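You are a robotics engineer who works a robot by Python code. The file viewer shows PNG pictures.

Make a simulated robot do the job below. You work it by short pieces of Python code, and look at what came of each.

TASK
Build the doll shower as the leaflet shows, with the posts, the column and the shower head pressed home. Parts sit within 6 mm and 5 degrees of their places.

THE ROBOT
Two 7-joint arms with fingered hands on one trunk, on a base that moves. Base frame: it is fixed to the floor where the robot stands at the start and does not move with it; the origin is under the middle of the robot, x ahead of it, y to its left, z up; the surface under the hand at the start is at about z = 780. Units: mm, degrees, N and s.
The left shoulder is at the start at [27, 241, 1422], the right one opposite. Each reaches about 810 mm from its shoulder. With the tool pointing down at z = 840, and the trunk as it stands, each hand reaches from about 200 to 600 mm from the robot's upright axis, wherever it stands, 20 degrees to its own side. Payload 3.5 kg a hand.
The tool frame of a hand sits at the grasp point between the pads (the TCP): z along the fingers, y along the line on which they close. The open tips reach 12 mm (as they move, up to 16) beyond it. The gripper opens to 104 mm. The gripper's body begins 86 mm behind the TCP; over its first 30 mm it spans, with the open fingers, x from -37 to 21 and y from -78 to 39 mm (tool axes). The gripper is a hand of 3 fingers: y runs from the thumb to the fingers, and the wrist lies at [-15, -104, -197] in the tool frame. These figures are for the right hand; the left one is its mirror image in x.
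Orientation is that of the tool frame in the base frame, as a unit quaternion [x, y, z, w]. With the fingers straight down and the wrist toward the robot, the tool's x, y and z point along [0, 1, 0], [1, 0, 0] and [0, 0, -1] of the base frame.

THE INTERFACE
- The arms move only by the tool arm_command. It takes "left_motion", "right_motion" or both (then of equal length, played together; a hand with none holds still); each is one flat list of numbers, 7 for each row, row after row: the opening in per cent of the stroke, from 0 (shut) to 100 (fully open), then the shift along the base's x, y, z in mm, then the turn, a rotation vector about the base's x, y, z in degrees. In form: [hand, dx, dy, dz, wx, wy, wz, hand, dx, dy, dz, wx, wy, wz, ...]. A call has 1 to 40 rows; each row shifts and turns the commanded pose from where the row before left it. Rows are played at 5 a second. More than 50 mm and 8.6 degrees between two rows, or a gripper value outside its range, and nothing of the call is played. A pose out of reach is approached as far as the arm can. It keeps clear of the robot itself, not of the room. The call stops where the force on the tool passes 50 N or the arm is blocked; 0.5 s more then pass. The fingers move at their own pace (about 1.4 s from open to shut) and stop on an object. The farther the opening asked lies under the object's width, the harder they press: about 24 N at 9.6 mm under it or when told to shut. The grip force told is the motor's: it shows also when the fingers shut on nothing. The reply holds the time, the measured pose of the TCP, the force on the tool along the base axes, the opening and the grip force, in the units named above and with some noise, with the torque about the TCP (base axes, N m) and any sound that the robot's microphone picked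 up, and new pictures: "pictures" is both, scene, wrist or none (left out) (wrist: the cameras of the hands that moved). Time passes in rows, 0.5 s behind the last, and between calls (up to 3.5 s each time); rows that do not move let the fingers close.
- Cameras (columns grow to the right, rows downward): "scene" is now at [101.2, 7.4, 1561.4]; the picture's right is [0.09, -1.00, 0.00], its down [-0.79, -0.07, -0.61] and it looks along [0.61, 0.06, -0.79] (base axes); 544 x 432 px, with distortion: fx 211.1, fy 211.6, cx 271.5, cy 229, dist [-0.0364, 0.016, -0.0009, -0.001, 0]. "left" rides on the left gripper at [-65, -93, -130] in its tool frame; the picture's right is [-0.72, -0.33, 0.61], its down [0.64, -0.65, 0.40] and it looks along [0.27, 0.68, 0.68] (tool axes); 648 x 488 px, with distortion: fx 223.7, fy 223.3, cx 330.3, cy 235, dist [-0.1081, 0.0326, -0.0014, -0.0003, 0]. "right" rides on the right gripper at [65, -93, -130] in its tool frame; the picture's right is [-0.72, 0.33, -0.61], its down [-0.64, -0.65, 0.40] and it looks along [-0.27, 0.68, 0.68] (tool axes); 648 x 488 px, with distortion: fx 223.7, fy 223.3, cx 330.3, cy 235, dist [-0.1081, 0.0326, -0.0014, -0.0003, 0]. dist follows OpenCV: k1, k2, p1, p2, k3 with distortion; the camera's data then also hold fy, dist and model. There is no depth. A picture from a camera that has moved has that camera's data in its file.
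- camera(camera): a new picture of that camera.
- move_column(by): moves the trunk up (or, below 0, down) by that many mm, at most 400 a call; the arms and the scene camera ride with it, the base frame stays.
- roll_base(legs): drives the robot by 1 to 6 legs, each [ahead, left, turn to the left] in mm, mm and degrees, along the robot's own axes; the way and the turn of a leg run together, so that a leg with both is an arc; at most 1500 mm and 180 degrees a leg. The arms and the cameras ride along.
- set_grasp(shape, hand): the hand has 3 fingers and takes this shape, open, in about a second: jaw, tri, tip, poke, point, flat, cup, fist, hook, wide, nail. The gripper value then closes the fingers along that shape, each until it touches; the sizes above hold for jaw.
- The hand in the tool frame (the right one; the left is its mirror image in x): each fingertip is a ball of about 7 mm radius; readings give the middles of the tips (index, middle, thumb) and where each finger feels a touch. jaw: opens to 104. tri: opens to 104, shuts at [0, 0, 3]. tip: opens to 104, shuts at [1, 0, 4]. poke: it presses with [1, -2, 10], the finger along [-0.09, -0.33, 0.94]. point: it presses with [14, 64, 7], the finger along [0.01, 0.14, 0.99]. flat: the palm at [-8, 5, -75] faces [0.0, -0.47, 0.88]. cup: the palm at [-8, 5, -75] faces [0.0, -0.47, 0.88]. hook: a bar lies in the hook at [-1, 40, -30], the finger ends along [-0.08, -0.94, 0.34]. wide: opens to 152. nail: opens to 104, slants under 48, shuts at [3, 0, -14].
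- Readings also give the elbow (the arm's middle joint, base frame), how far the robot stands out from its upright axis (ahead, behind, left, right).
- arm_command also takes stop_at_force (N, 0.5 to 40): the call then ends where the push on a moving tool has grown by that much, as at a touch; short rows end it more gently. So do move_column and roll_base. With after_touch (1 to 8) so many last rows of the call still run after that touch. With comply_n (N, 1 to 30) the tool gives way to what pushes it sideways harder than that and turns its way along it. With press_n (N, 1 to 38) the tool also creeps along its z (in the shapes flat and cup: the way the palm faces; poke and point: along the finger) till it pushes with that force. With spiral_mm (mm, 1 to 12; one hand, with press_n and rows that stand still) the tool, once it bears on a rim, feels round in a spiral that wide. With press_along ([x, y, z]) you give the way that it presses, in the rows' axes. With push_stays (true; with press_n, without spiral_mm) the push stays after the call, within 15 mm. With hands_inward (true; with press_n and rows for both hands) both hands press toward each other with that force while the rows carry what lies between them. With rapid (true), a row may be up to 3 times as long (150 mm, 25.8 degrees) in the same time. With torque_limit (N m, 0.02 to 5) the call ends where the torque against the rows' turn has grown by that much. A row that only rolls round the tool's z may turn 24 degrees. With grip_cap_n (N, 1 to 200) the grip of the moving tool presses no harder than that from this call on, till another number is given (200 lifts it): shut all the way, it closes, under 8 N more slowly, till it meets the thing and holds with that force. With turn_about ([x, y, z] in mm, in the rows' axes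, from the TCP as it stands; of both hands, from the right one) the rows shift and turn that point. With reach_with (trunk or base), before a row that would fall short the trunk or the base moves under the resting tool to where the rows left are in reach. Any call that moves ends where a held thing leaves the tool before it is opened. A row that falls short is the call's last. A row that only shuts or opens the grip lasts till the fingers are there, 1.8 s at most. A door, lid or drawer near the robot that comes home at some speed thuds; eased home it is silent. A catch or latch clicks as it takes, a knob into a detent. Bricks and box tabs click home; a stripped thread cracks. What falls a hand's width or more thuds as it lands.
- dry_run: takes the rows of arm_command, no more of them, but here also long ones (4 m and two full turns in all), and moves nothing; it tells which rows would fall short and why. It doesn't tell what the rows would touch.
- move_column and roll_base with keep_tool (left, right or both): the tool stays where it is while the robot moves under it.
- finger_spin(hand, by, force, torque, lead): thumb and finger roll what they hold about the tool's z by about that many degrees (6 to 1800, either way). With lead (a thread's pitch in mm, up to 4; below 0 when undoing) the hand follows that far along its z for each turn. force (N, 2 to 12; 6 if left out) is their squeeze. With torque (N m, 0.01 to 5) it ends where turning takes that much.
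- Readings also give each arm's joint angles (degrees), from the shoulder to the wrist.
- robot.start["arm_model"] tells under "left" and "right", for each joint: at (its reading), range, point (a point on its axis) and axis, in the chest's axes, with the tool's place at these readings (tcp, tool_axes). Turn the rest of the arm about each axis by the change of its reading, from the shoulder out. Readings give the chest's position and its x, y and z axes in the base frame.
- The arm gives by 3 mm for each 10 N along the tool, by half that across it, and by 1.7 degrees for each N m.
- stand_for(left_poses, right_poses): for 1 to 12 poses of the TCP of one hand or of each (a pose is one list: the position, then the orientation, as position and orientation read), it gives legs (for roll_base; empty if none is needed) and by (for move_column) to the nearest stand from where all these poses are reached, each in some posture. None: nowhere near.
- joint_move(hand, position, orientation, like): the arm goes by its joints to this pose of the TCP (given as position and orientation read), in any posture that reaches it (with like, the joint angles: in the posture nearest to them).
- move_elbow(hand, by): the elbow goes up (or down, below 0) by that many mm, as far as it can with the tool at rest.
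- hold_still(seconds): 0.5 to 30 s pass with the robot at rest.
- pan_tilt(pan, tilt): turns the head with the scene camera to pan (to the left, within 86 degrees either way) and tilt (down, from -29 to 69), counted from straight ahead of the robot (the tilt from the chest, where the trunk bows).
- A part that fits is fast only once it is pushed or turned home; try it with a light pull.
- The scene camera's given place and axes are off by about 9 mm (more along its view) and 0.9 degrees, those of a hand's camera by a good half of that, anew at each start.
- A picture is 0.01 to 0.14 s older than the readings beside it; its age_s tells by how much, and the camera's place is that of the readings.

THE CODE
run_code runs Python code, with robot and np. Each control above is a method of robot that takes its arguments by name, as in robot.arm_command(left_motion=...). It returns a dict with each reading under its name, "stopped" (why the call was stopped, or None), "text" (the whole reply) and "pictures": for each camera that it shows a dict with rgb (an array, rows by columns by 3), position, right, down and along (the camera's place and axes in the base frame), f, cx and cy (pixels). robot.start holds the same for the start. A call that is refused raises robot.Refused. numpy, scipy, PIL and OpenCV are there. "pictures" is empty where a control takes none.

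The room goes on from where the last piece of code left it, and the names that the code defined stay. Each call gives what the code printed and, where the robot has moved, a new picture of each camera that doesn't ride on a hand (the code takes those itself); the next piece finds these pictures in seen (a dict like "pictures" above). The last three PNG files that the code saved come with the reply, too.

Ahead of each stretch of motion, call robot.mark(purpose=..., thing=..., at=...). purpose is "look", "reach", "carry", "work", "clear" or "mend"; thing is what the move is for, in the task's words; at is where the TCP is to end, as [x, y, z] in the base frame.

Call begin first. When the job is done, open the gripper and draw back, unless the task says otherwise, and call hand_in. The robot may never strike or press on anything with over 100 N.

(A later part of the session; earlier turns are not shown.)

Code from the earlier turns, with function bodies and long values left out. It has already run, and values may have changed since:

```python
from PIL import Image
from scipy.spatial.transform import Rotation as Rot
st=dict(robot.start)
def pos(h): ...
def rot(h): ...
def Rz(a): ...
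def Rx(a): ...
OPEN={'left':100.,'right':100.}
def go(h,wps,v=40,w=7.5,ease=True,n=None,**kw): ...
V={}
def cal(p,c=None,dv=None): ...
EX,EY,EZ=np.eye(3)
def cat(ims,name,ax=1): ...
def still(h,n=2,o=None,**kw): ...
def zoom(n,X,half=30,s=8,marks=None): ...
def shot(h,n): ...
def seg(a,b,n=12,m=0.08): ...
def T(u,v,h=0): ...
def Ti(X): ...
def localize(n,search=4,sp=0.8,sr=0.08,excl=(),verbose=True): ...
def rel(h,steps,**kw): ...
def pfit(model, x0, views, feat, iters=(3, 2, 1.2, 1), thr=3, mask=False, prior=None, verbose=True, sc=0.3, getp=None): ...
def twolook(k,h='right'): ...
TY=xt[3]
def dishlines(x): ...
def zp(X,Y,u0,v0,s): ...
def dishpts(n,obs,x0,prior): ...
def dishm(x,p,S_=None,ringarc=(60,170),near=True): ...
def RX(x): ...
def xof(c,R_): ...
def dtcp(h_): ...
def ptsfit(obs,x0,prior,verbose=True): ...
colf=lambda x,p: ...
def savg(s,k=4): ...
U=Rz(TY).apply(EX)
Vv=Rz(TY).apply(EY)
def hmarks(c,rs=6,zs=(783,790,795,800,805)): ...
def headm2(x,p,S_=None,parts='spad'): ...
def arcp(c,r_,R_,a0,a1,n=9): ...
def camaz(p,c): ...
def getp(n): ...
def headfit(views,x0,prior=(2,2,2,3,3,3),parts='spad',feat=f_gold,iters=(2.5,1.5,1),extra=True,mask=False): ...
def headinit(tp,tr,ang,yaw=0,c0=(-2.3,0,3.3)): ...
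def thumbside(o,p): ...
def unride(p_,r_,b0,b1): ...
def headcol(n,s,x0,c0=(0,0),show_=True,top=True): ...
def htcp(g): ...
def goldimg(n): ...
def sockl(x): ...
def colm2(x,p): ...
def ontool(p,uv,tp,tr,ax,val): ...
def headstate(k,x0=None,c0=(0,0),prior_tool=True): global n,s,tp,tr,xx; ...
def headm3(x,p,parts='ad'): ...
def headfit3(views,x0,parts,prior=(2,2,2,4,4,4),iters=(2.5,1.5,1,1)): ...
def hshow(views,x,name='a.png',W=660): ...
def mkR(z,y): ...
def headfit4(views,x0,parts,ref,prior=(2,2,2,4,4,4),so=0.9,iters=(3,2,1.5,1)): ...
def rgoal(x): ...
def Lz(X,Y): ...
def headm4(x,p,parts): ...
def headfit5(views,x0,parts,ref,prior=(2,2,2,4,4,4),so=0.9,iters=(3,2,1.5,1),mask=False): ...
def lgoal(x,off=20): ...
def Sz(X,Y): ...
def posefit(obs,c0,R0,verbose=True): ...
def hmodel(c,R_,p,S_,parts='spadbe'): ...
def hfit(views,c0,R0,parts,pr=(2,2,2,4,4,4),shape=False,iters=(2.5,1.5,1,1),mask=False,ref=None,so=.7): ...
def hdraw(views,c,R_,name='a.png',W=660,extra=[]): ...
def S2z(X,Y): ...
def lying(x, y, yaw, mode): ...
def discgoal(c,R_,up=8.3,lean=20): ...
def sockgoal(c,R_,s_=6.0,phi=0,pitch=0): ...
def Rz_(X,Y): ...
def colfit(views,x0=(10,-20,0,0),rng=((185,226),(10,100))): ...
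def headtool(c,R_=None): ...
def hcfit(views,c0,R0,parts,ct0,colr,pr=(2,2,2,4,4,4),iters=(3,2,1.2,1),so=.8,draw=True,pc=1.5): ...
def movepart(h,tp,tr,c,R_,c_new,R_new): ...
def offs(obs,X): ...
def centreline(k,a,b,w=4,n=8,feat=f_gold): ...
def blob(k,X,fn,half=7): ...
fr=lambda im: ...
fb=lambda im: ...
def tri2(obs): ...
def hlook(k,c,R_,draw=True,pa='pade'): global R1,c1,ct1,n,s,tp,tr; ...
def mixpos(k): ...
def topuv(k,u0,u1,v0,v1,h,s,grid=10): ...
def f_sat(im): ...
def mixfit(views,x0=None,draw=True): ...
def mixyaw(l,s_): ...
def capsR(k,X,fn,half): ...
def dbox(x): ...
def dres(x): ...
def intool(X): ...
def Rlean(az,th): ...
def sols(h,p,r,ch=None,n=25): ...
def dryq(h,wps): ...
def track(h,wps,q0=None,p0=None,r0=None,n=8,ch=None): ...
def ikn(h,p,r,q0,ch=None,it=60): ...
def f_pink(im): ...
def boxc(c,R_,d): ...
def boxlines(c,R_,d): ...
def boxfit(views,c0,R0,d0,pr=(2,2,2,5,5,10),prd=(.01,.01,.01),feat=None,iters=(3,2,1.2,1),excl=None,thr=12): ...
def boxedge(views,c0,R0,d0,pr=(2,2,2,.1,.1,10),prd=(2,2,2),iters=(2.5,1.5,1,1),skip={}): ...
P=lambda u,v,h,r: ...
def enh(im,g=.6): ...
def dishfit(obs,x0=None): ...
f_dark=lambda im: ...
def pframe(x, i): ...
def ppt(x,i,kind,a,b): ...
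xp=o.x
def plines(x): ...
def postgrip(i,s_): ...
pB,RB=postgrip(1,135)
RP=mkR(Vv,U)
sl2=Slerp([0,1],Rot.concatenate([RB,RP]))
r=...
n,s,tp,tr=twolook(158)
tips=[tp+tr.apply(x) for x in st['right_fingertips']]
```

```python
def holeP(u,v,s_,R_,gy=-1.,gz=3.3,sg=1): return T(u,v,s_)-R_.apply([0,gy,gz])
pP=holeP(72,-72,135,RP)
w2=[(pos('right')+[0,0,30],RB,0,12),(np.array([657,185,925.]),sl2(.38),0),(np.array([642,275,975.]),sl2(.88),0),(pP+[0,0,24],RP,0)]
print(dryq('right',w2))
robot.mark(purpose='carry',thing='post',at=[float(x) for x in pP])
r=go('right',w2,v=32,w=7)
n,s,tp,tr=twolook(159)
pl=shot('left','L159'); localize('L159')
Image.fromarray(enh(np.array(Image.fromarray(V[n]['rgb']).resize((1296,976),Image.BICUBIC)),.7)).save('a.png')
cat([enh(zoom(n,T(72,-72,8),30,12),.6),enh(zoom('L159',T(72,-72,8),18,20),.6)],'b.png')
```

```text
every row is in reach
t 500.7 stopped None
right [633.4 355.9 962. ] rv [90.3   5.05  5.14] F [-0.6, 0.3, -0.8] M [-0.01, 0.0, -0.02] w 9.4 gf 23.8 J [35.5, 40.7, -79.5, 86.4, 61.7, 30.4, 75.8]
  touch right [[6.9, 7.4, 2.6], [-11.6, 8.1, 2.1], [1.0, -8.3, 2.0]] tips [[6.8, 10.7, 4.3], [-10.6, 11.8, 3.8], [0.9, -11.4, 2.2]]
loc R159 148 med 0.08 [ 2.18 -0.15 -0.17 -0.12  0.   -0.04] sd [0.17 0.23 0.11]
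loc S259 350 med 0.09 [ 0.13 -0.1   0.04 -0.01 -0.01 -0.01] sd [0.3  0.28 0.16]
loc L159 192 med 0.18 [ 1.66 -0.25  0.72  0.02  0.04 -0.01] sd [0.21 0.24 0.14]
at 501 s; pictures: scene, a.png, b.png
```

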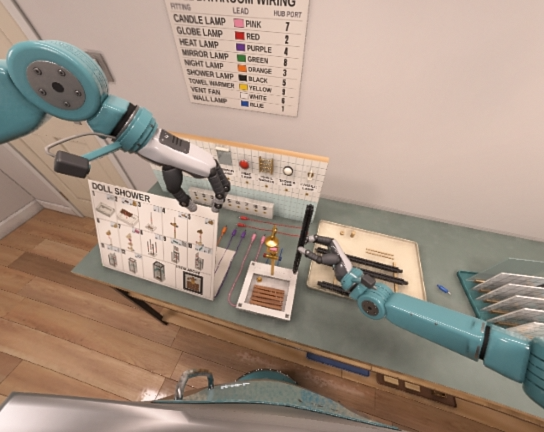

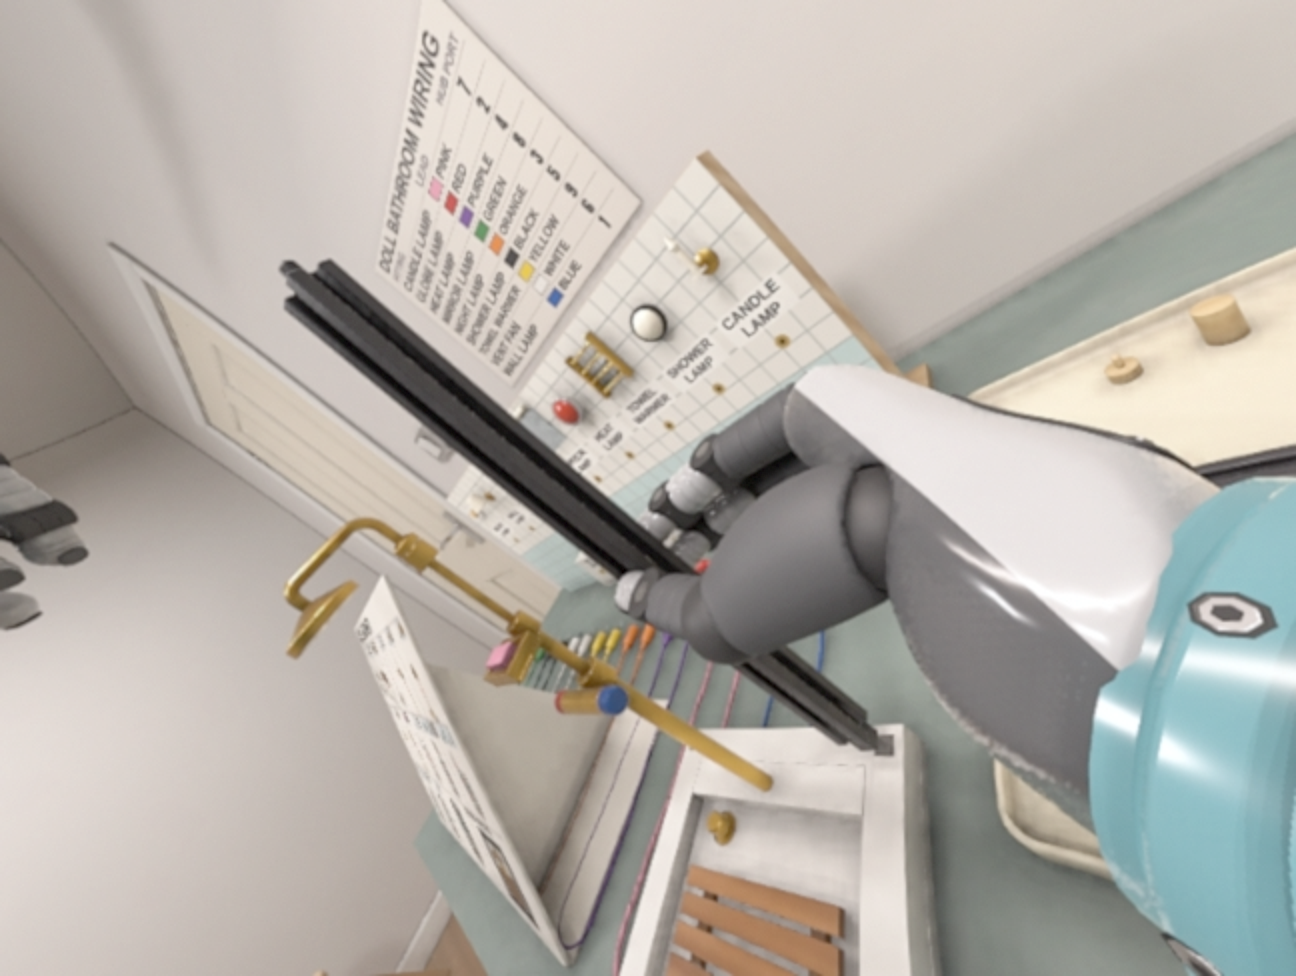

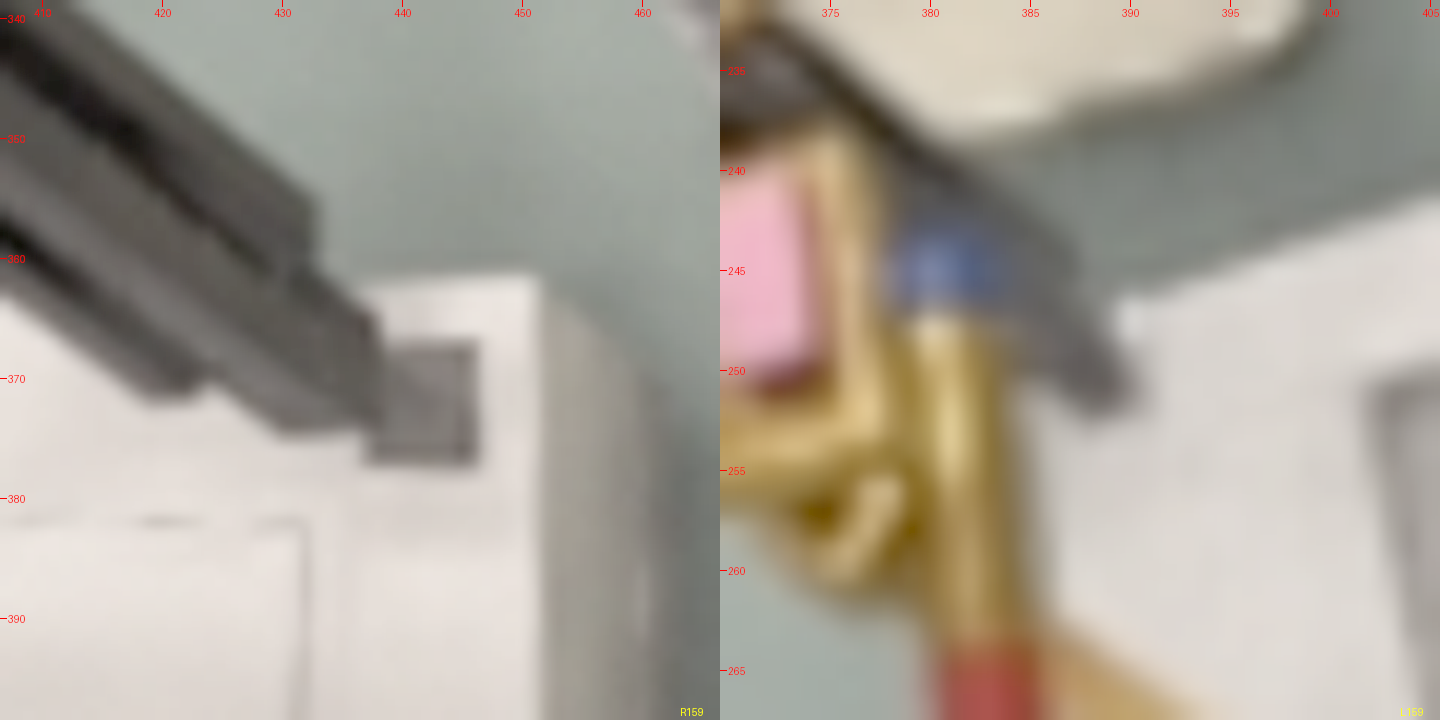

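```python
PD=np.array([282,14.4,14.1,9.0])
def pmodel(c,R_,p,D=None,rng=((4,110),(175,278)),ten=True):
    L_,W,TL,TW=PD if D is None else D; dl=R_.inv().apply(p['position']-c); sx,sy=np.sign(dl[0]),np.sign(dl[1]); f=lambda a,b,z:c+R_.apply([a,b,z]); out=[]
    def sil(w): # the two outline corners
        cs_=[(a*w/2,b*w/2) for a in(-1,1) for b in(-1,1)]; an=[np.arctan2(np.cross(-dl[:2],np.array(q)-dl[:2]),np.dot(-dl[:2],np.array(q)-dl[:2])) for q in cs_]
        return cs_[int(np.argmin(an))],cs_[int(np.argmax(an))]
    for a,b in sil(W):
        for s0,s1 in rng: out.append((seg(f(a,b,s0),f(a,b,s1),14),seg(f(0,0,s0),f(0,0,s1),14)))
    if ten:
        for a,b in sil(TW): out.append((seg(f(a,b,-TL+2),f(a,b,-TL+8),5),seg(f(0,0,-TL+2),f(0,0,-TL+8),5)))
        w=TW/2
        out.append((seg(f(sx*w,-w*.6,-TL),f(sx*w,w*.6,-TL),5),seg(f(sx*w,0,-TL+5),f(sx*w,0,-TL+5),5)))
        out.append((seg(f(-w*.6,sy*w,-TL),f(w*.6,sy*w,-TL),5),seg(f(0,sy*w,-TL+5),f(0,sy*w,-TL+5),5)))
    return out
def pwire(c,R_,D=None):
    L_,W,TL,TW=PD if D is None else D
    return boxlines(c+R_.apply([0,0,L_/2]),R_,np.array([W,W,L_]))+boxlines(c+R_.apply([0,0,-TL/2]),R_,np.array([TW,TW,TL]))+[c+R_.apply([0,0,L_+7.5])]
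def hole(u,v,w=10.4): return [np.array([T(u+a*w/2,v+b*w/2,0) for a,b in((1,1),(1,-1),(-1,-1),(-1,1),(1,1))])]
def postfit(views,c0,R0,pr=(2,2,2,1.5,1.5,2),iters=(3,2,1.2,1),ten={},rng={},so=.6):
    ps={k:cal(k) for k in views}; oth=views[1:]
    def gp(k): p=dict(ps[k]); p['nm']=k; return p
    def md(x,p):
        k=p['nm']; o=0 if k==views[0] else x[6+3*oth.index(k):9+3*oth.index(k)]
        return pmodel(x[:3]+o,Rot.from_rotvec(np.radians(x[3:6]))*R0,p,ten=ten.get(k,k==views[0]),rng=rng.get(k,((4,110),(175,278))))
    x=pfit(md,np.r_[c0,0,0,0,np.zeros(3*len(oth))],views,f_dark,iters=iters,thr=8,prior=list(pr)+[so]*(3*len(oth)),getp=gp)
    c=x[:3]; R_=Rot.from_rotvec(np.radians(x[3:6]))*R0; e=(Rz(-TY)*R_)
    ax=e.apply(EZ); yw=(np.degrees(np.arctan2(*e.apply(EX)[1::-1]))+45)%90-45
    print('shoulder',Ti(c).round(2),'tenon tip',Ti(c+R_.apply([0,0,-PD[2]])).round(2),'lean u,v deg',np.degrees(ax[:2]).round(2),'yaw',round(yw,2)); return c,R_
Rpt=RP.inv()*Rz(TY); cpt=np.array([-135,-.5,3.])
cP,RPo=postfit([n,'L159',s],tp+tr.apply(cpt),tr*Rpt)
print(tr.inv().apply(cP-tp))
mk=pwire(cP,RPo)+hole(72,-72)
cat([enh(zoom(n,T(72,-72,8),25,12,marks=mk),.6),enh(zoom(n,cP+RPo.apply([0,0,280]),25,12,marks=mk),.6),enh(zoom('L159',T(72,-72,8),15,20,marks=mk),.6)],'a.png')
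cat([zoom('L159',T(72,-72,150),60,7,marks=mk),zoom(s,T(72,-72,150),45,9,marks=mk)],'b.png')
```

```text
fit [630.47 360.65 827.74   0.16   0.77   4.96   0.3    0.39  -0.    -0.08  -0.02   0.  ] sd [0.21 0.41 0.66 0.05 0.04 0.9  0.5  0.51 0.6  0.6  0.38 0.6 ] n 152 med 0.12
shoulder [ 69.99 -70.99  25.17] tenon tip [ 69.82 -70.86  11.07] lean u,v deg [ 0.71 -0.52] yaw 5.26
[-133.67   -2.7     3.73]
at 501 s; pictures: a.png, b.png
```

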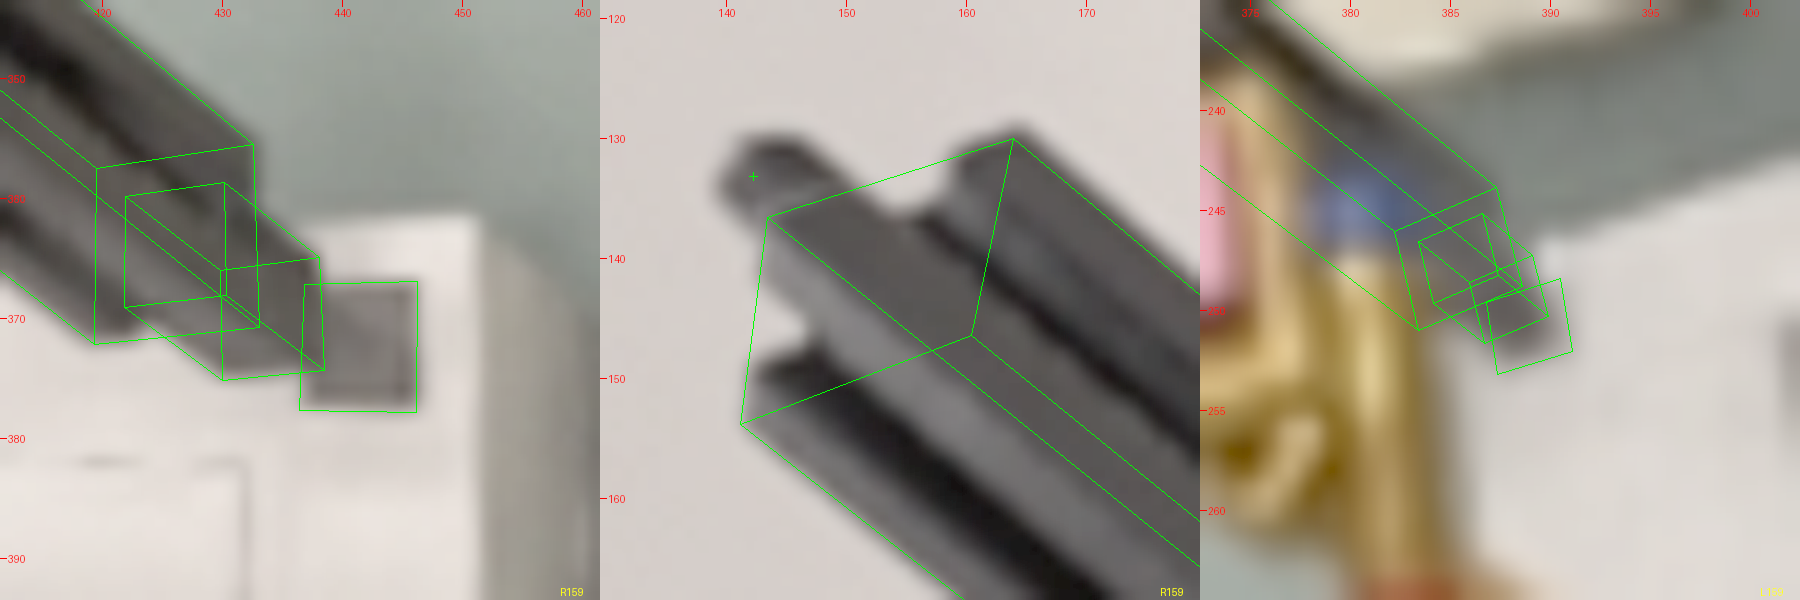

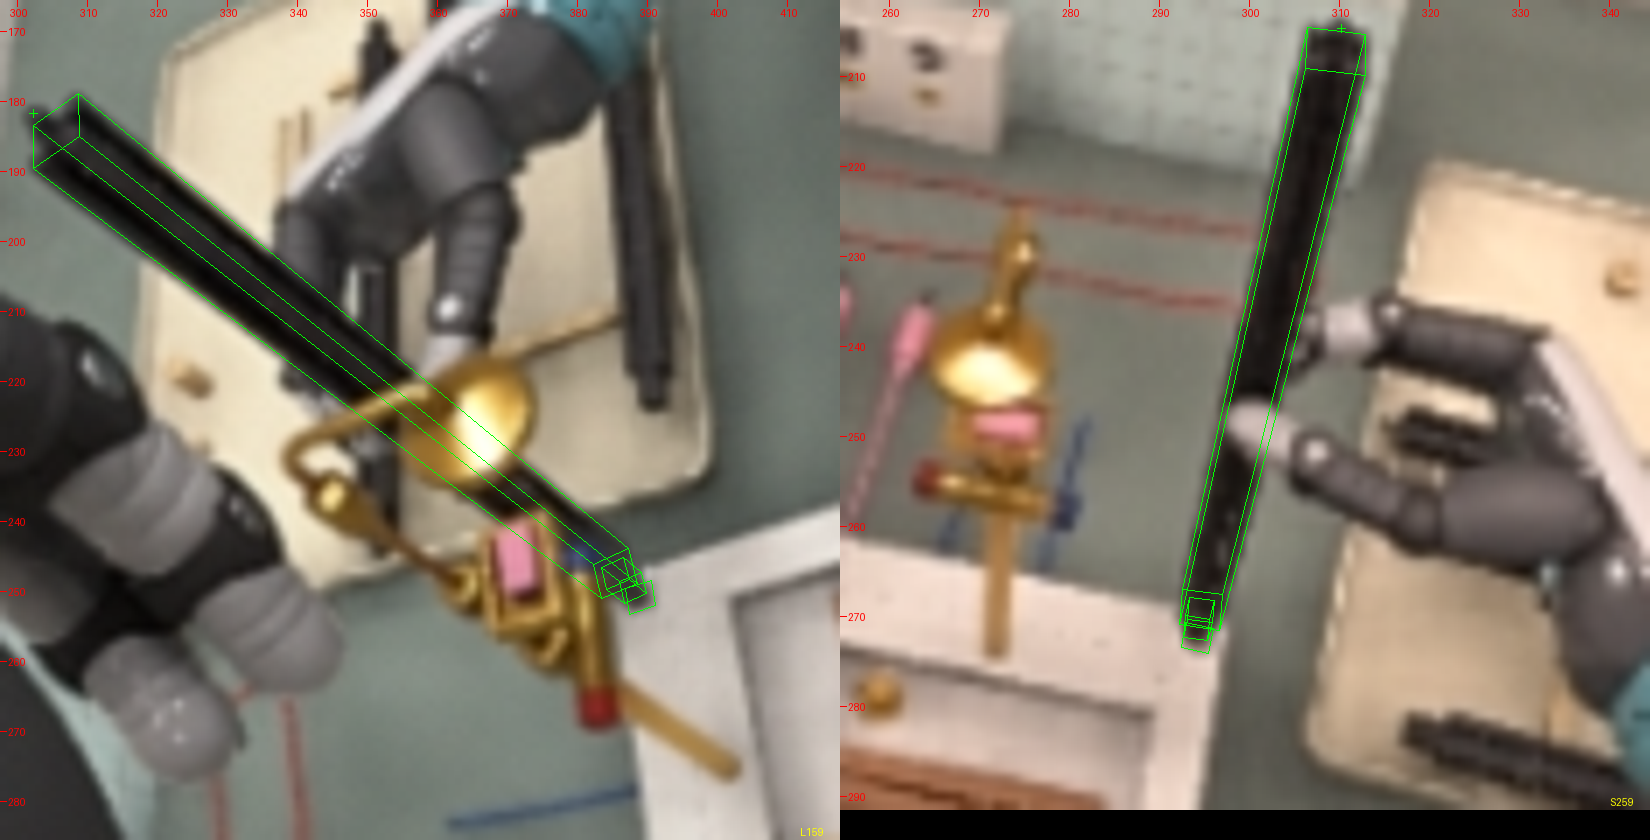

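```python
def alignp(h,c,R_,u,v,tip):
    Rg=min((Rz(TY+90*k) for k in range(4)),key=lambda q:(q*R_.inv()).magnitude()); dR=Rg*R_.inv()
    return T(u,v,tip+PD[2])+dR.apply(pos(h)-c),dR*rot(h)
cpt=tr.inv().apply(cP-tp); Rpt=tr.inv()*RPo
p1,r1=alignp('right',cP,RPo,72,-72,2.2); print(p1-pos('right'))
go('right',[(p1+[0,0,3],r1,0),(p1,r1,0)],v=4,w=3)
def postlook(k,u,v,h='right',draw=True,oth='L'):
    global n,s,tp,tr,cP,RPo,cpt,Rpt
    n,s,tp,tr=twolook(k,h); o_='%s%d'%(oth,k); shot('left' if oth=='L' else 'right',o_); localize(o_)
    cP,RPo=postfit([n,o_,s],tp+tr.apply(cpt),tr*Rpt,pr=(1,1,.7,1.5,1.5,2)); cpt=tr.inv().apply(cP-tp); Rpt=tr.inv()*RPo; print('in tool',cpt)
    mk=pwire(cP,RPo)[12:]+hole(u,v)
    if draw: cat([enh(zoom(n,T(u,v,3),16,20),.6),enh(zoom(n,T(u,v,3),16,20,marks=mk),.6),enh(zoom(o_,T(u,v,3),10,32,marks=mk),.6)],'a.png')
postlook(160,72,-72)
```

```text
[ 0.04  0.14 -8.81]
t 501.8 stopped None
right [633.8 357.3 952.3] rv [89.65  0.27  1.35] F [0.3, 0.0, 0.1] M [0.01, 0.01, -0.01] w 8.8 gf 24.2 J [28.9, 38.7, -72.9, 87.4, 67.7, 29.4, 64.6]
  touch right [[6.9, 8.1, 3.2], [-10.3, 5.8, 2.9], [1.3, -7.6, 1.9]] tips [[6.8, 10.7, 4.3], [-11.8, 10.5, 4.2], [0.9, -12.6, 1.6]]
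loc R160 143 med 0.07 [ 1.49  0.33  0.01 -0.14  0.06  0.02] sd [0.17 0.23 0.11]
loc S260 350 med 0.09 [ 0.18 -0.04 -0.03 -0.01 -0.01 -0.01] sd [0.3  0.28 0.16]
loc L160 189 med 0.2 [ 1.55 -0.3   0.66  0.02  0.04 -0.02] sd [0.21 0.24 0.14]
fit [632.84 359.47 817.83   0.11  -0.22   1.95   0.59   0.73  -0.    -0.07   0.7   -0.  ] sd [0.2  0.29 0.49 0.05 0.04 0.88 0.47 0.49 0.6  0.6  0.3  0.6 ] n 155 med 0.14
shoulder [ 72.23 -72.42  15.26] tenon tip [ 72.26 -72.45   1.16] lean u,v deg [-0.12  0.13] yaw 1.86
in tool [-134.08   -2.65    3.67]
at 502 s; pictures: scene, a.png
```

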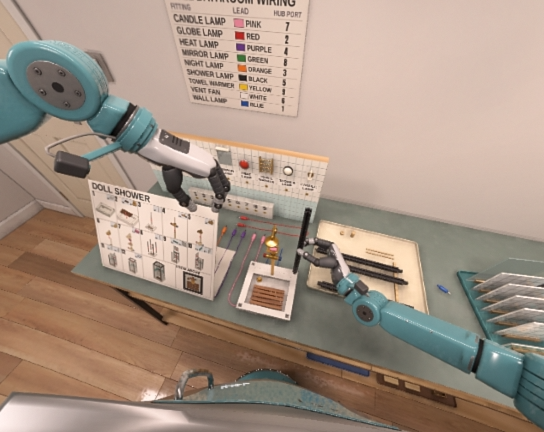

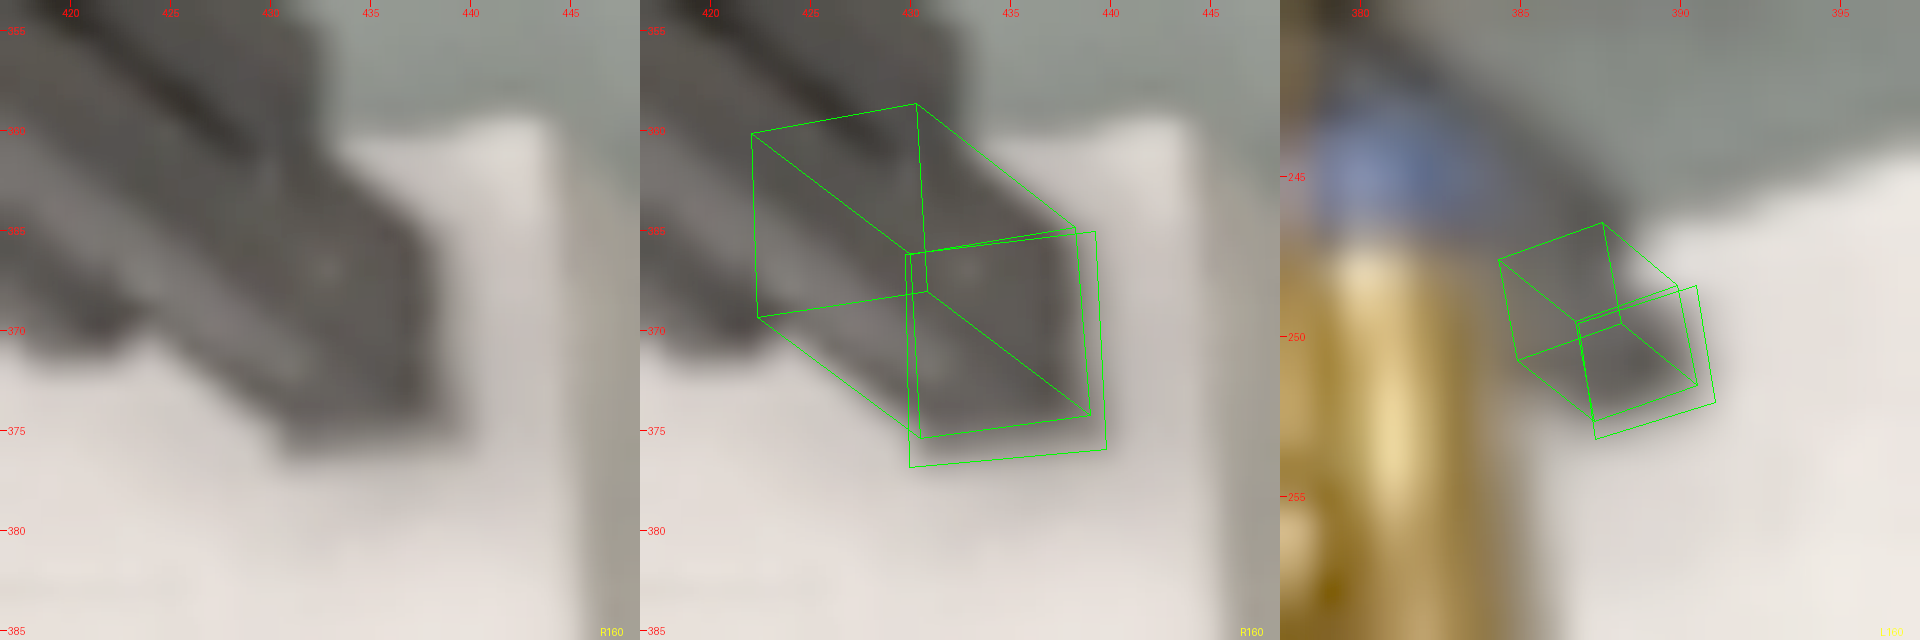

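```python
robot.mark(purpose='work',thing='post',at=[float(x) for x in pos('right')-[0,0,15]])
d=.55*Vv-.1*U
r=rel('right',[(d[0],d[1],0,0,0,-1.3),(0,0,-1.5),(0,0,-1.5),(0,0,-1.5),(0,0,-1.5)],stop_at_force=4)
print(r['text'].split('\n')[0:2])
postlook(161,72,-72)
```

```text
t 503.2 stopped None
right [634.  356.6 948.7] rv [89.65 -0.99  0.27] F [0.4, 0.8, 3.5] M [0.02, -0.03, 0.02] w 8.8 gf 24.0 J [27.6, 37.7, -71.8, 86.7, 68.4, 30.0, 62.8]
  touch right [[7.0, 7.7, 2.5], [-10.3, 8.0, 3.3], [1.4, -7.9, 2.6]] tips [[6.8, 10.7, 4.3], [-11.8, 10.5, 4.2], [1.6, -13.4, 2.4]]
['clock: 503.2', 'left_position: [519.5, 543.9, 1160.1]']
loc R161 138 med 0.07 [ 2.03 -0.64  0.89 -0.07  0.1   0.02] sd [0.17 0.24 0.11]
loc S261 351 med 0.09 [ 0.19 -0.05  0.07 -0.   -0.01 -0.01] sd [0.3  0.28 0.16]
loc L161 194 med 0.18 [ 1.56 -0.26  0.58  0.03  0.04 -0.01] sd [0.21 0.24 0.13]
fit [632.92 360.13 814.62  -0.34   0.45   1.4   -0.17  -0.03   0.    -0.    -0.08   0.  ] sd [0.19 0.28 0.48 0.05 0.04 0.87 0.47 0.49 0.6  0.6  0.29 0.6 ] n 157 med 0.12
shoulder [ 72.38 -71.76  12.05] tenon tip [ 72.33 -71.86  -2.05] lean u,v deg [0.21 0.37] yaw 1.92
in tool [-132.81   -3.08    3.87]
at 503 s; pictures: scene, a.png
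```

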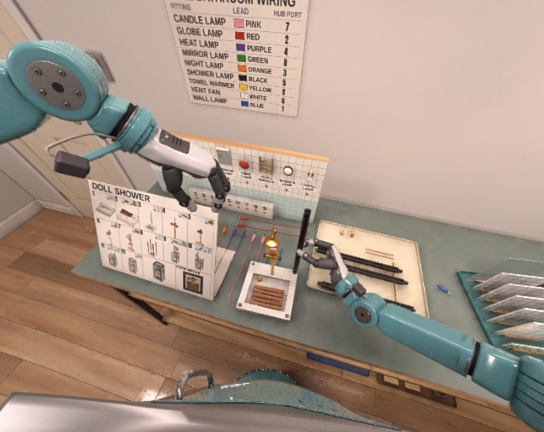

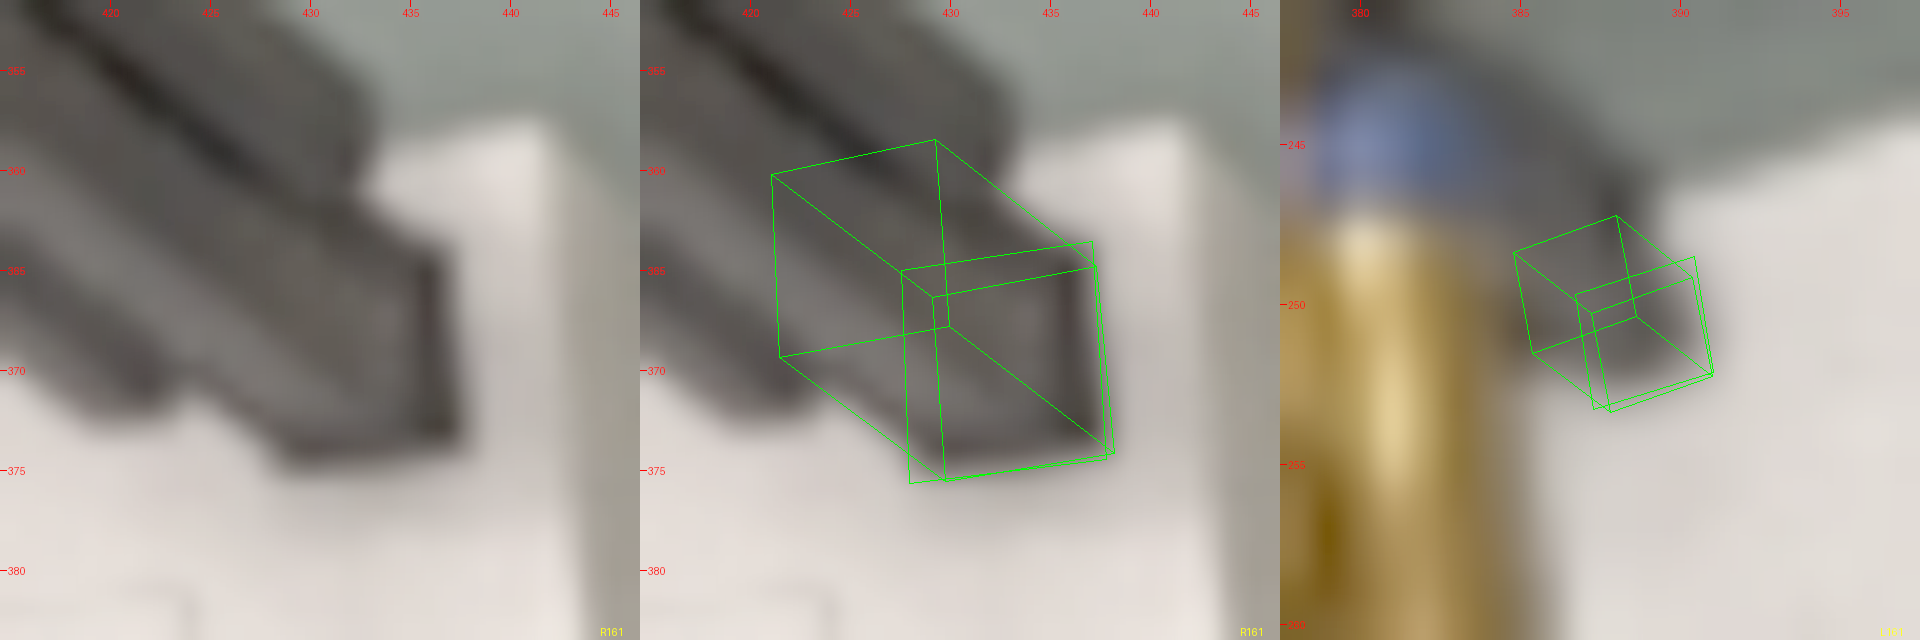

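```python
def snd(r): return [l for l in r['text'].split('\n') if any(w in l.lower() for w in ('sound','heard','snap','click','pop','thud'))]
r=rel('right',[(0,0,-2)]*5,stop_at_force=14); print(snd(r))
postlook(162,72,-72)
```

```text
t 504.5 stopped None
right [633.3 358.5 943.3] rv [90.05 -1.08  0.63] F [1.2, 0.2, 10.3] M [-0.01, -0.03, 0.06] w 8.9 gf 24.1 J [28.1, 36.7, -72.9, 84.3, 66.8, 31.6, 64.9]
  touch right [[6.8, 8.0, 2.8], [-10.7, 6.8, 3.2], [2.3, -8.0, 1.4]] tips [[6.8, 10.7, 4.3], [-11.8, 10.5, 4.2], [1.6, -13.4, 2.4]]
[]
loc R162 142 med 0.07 [ 2.47 -0.65  0.53 -0.11  0.07 -0.08] sd [0.17 0.23 0.11]
loc S262 349 med 0.09 [ 0.2   0.03  0.02 -0.   -0.01 -0.01] sd [0.3  0.28 0.16]
loc L162 196 med 0.19 [-0.72  1.53 -0.84 -0.09  0.01  0.02] sd [0.21 0.25 0.14]
fit [634.06 362.12 811.54  -0.78   0.23   0.49  -1.25  -1.1    0.02   0.09  -1.22   0.02] sd [0.2  0.29 0.48 0.06 0.04 0.9  0.49 0.49 0.6  0.6  0.3  0.6 ] n 142 med 0.15
shoulder [ 73.72 -69.91   8.97] tenon tip [ 73.66 -70.08  -5.13] lean u,v deg [0.25 0.7 ] yaw 2.39
in tool [-129.88   -2.59    3.56]
at 505 s; pictures: scene, a.png
```

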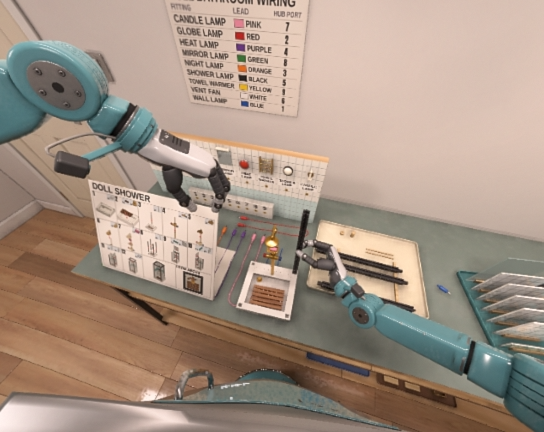

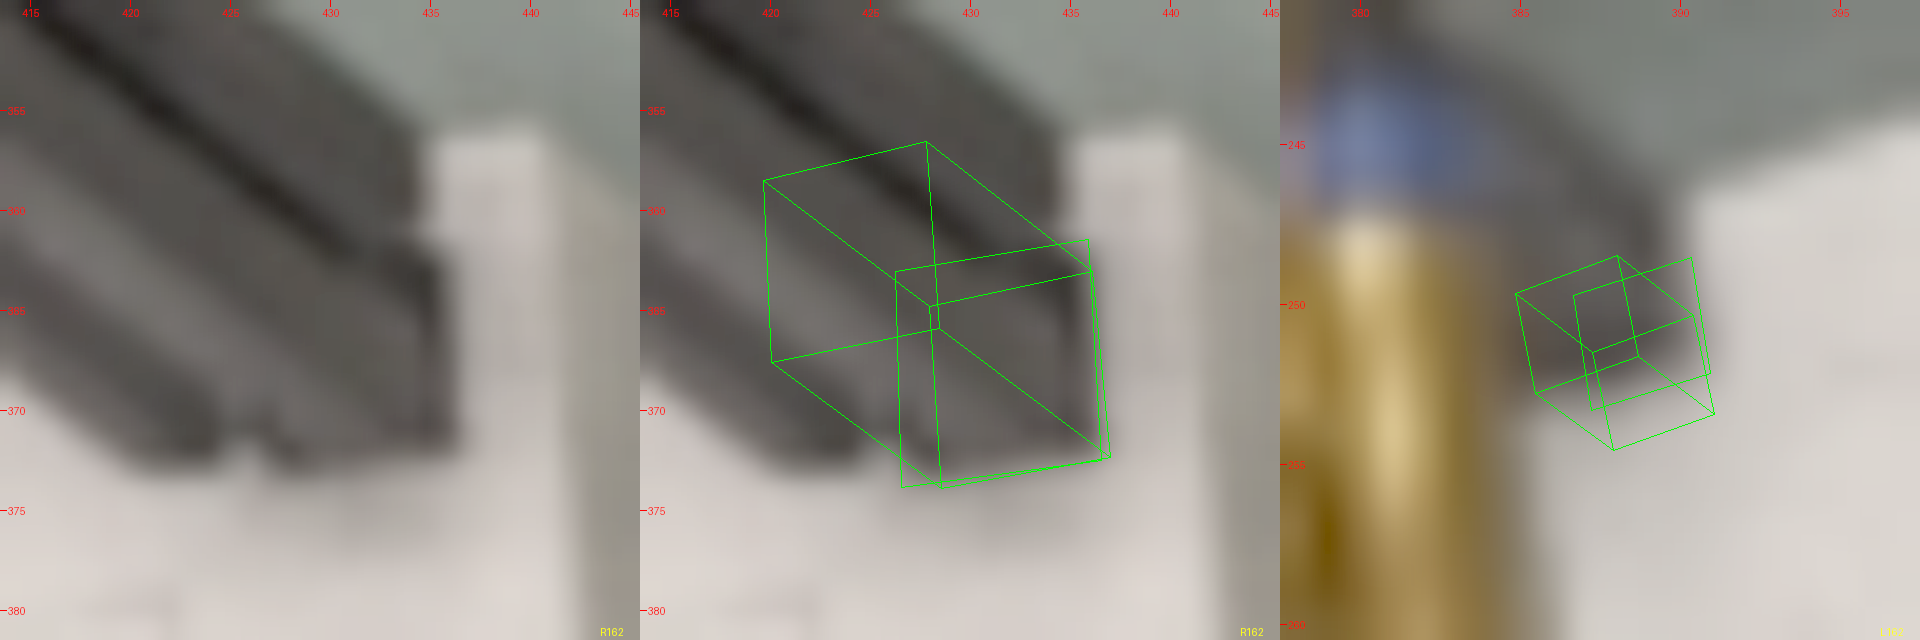

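```python
r=rel('right',[(0,0,-2)]*6,stop_at_force=16); print(snd(r))
def postlook2(k,u,v,h='right',oth='L'):
    global n,s,tp,tr
    n,s,tp,tr=twolook(k,h); o_='%s%d'%(oth,k); shot('left' if oth=='L' else 'right',o_); localize(o_)
    c=T(u,v,0); mk=pwire(c,Rz(TY))[:12]+[c+[0,0,PD[0]+7.5]]
    cat([enh(zoom(n,T(u,v,3),16,15),.6),enh(zoom(n,T(u,v,3),16,15,marks=mk),.6),enh(zoom(n,T(u,v,282),24,10,marks=mk),.6),enh(zoom(o_,T(u,v,282),12,20,marks=mk),.6)],'a.png')
postlook2(163,72,-72)
```

```text
t 506.1 stopped None
right [635.8 358.6 935.2] rv [90.57 -1.53  0.99] F [0.4, -1.0, 19.9] M [0.06, -0.07, 0.03] w 9.3 gf 23.9 J [28.7, 35.5, -74.2, 81.4, 64.8, 33.8, 67.4]
  !! heard: snap
  touch right [[5.4, 7.2, 3.4], [-10.8, 6.9, 3.0], [2.8, -7.7, 2.9]] tips [[5.8, 11.3, 4.1], [-11.8, 10.5, 4.2], [3.3, -12.0, 2.2]]
['heard: snap']
loc R163 141 med 0.06 [ 1.24  0.17 -0.08 -0.13 -0.01  0.1 ] sd [0.16 0.23 0.11]
loc S263 345 med 0.09 [ 0.21 -0.01 -0.07 -0.01 -0.01 -0.01] sd [0.3  0.29 0.16]
loc L163 198 med 0.17 [ 0.55  0.23  0.01 -0.03  0.09  0.05] sd [0.21 0.24 0.13]
at 506 s; pictures: scene, a.png
```

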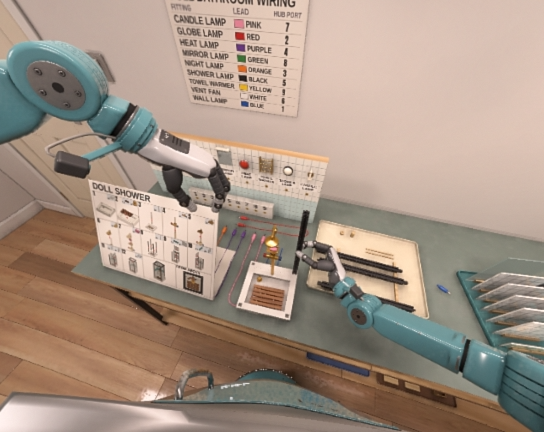

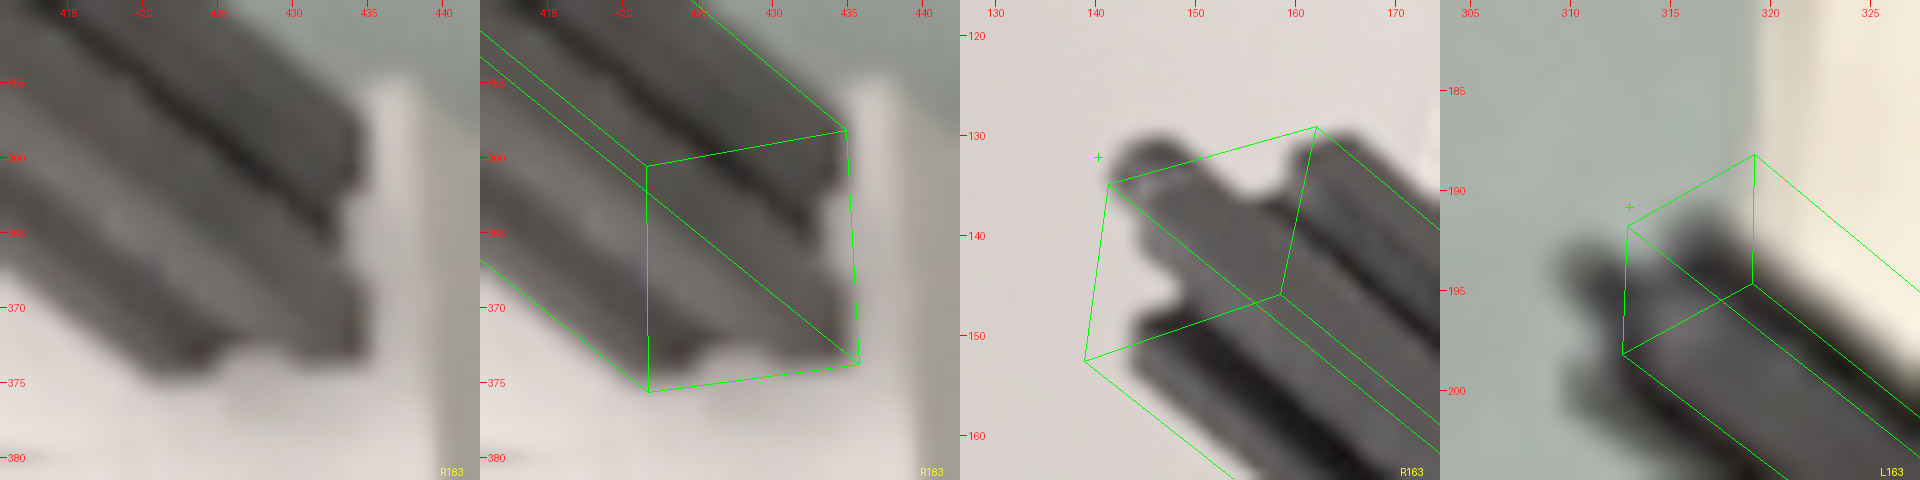

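```python
r=rel('right',[(0,0,3),(0,0,3),(0,0,2),(0,0,0),(0,0,0)]); print(snd(r))
def postlean(views,u,v,rng={},x0=(0,0,0),draw=None):
    ps={k:cal(k) for k in views}
    def gp(k): p=dict(ps[k]); p['nm']=k; return p
    def md(x,p):
        j=views.index(p['nm']); R_=Rz(TY)*Rot.from_rotvec(np.radians([-x[1],x[0],0]))*Rz(x[2])
        return pmodel(T(u,v,0)+x[3+3*j:6+3*j],R_,p,ten=False,rng=rng.get(p['nm'],((4,110),(175,278))))
    x=pfit(md,np.r_[x0,np.zeros(3*len(views))],views,f_dark,iters=(5,3,2,1.2,1),thr=8,prior=[2,2,1.5]+[.5]*(3*len(views)),getp=gp,verbose=False)
    print('post',(u,v),'lean u,v, yaw deg',x[:3].round(2),'top offset mm',(np.radians(x[:2])*285).round(1),'cam offs',np.abs(x[3:]).max().round(1))
    R_=Rz(TY)*Rot.from_rotvec(np.radians([-x[1],x[0],0]))*Rz(x[2])
    if draw:
        cat([enh(zoom(k,T(u,v,282),max(8,int(22*ps[k]['f']/np.linalg.norm(T(u,v,282)-ps[k]['position']))),max(2,240//max(8,int(22*ps[k]['f']/np.linalg.norm(T(u,v,282)-ps[k]['position'])))),marks=pwire(T(u,v,0)+x[3+3*j:6+3*j],R_)),.6) for j,k in enumerate(views)],draw)
    return x[:3]
n,s,tp,tr=twolook(164); shot('left','L164'); localize('L164')
ln=postlean([n,'L164',s],72,-72,draw='a.png')
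```

```text
t 507.2 stopped None
right [635.3 357.8 936.9] rv [89.88 -1.17  0.81] F [0.5, 0.1, 8.1] M [0.02, -0.14, 0.1] w 9.8 gf 24.1 J [28.2, 36.2, -73.5, 83.0, 65.7, 32.4, 65.9]
  touch right [[1.3, 8.5, 3.3], [-11.3, 7.8, 2.2], [2.0, -7.8, 3.0]] tips [[2.5, 10.9, 2.8], [-11.8, 10.5, 4.2], [1.6, -12.2, 1.7]]
[]
loc R164 141 med 0.09 [ 1.28 -0.86  0.66 -0.02  0.09  0.02] sd [0.17 0.23 0.11]
loc S264 349 med 0.09 [ 0.1  -0.11 -0.08 -0.01 -0.   -0.01] sd [0.3  0.28 0.16]
loc L164 197 med 0.18 [ 0.13  0.2   0.98 -0.04  0.1   0.03] sd [0.21 0.24 0.14]
post (72, -72) lean u,v, yaw deg [0.63 0.48 1.41] top offset mm [3.1 2.4] cam offs 1.2
at 507 s; pictures: scene, a.png
```

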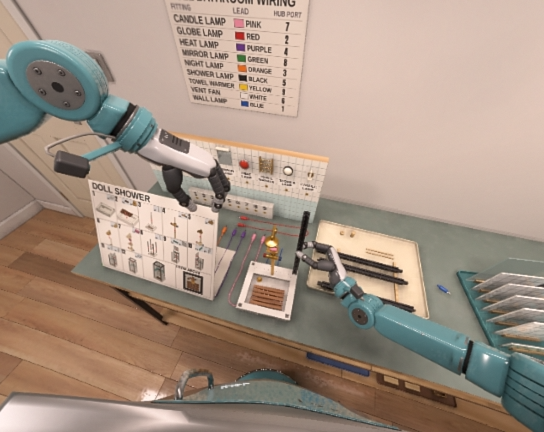

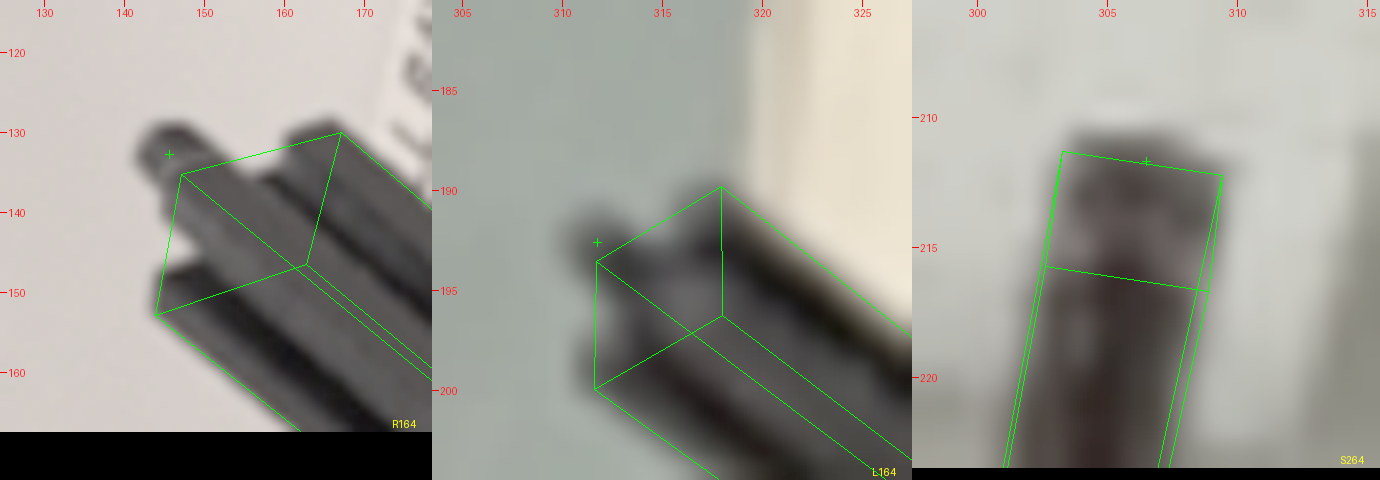

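```python
d=-1.2*U-1.0*Vv
r=rel('right',[(d[0]/2,d[1]/2,3),(d[0]/2,d[1]/2,2.5),(0,0,1.5),(0,0,0),(0,0,0),(0,0,0)]); print(snd(r))
print([l for l in r['text'].split('\n') if 'mean' in l])
postlook2(165,72,-72); ln=postlean([n,'L165',s],72,-72)
```

```text
t 508.5 stopped None
right [632.7 357.7 937.8] rv [89.43 -0.81  0.27] F [-1.1, 0.6, -6.5] M [-0.05, 0.03, 0.01] w 9.2 gf 23.9 J [27.4, 37.1, -72.4, 85.0, 66.9, 30.9, 64.3]
  touch right [[7.1, 8.3, 3.2], [-11.2, 7.4, 3.1], [2.5, -8.1, 1.5]] tips [[7.3, 11.4, 4.4], [-10.9, 12.1, 3.9], [3.2, -11.8, 1.8]]
[]
['left_mean force: [0.06, 0.01, 0.05]', 'right_mean force: [-0.24, 0.47, -5.95]']
loc R165 142 med 0.07 [ 0.91 -0.6   0.27 -0.02 -0.03 -0.06] sd [0.18 0.24 0.12]
loc S265 349 med 0.1 [ 0.5  -0.13  0.03 -0.01 -0.03 -0.01] sd [0.3  0.28 0.16]
loc L165 192 med 0.22 [ 0.05 -0.4   0.83 -0.13  0.14  0.06] sd [0.21 0.24 0.14]
post (72, -72) lean u,v, yaw deg [-0.01  0.18  1.53] top offset mm [-0.   0.9] cam offs 0.5
at 509 s; pictures: scene, a.png
```

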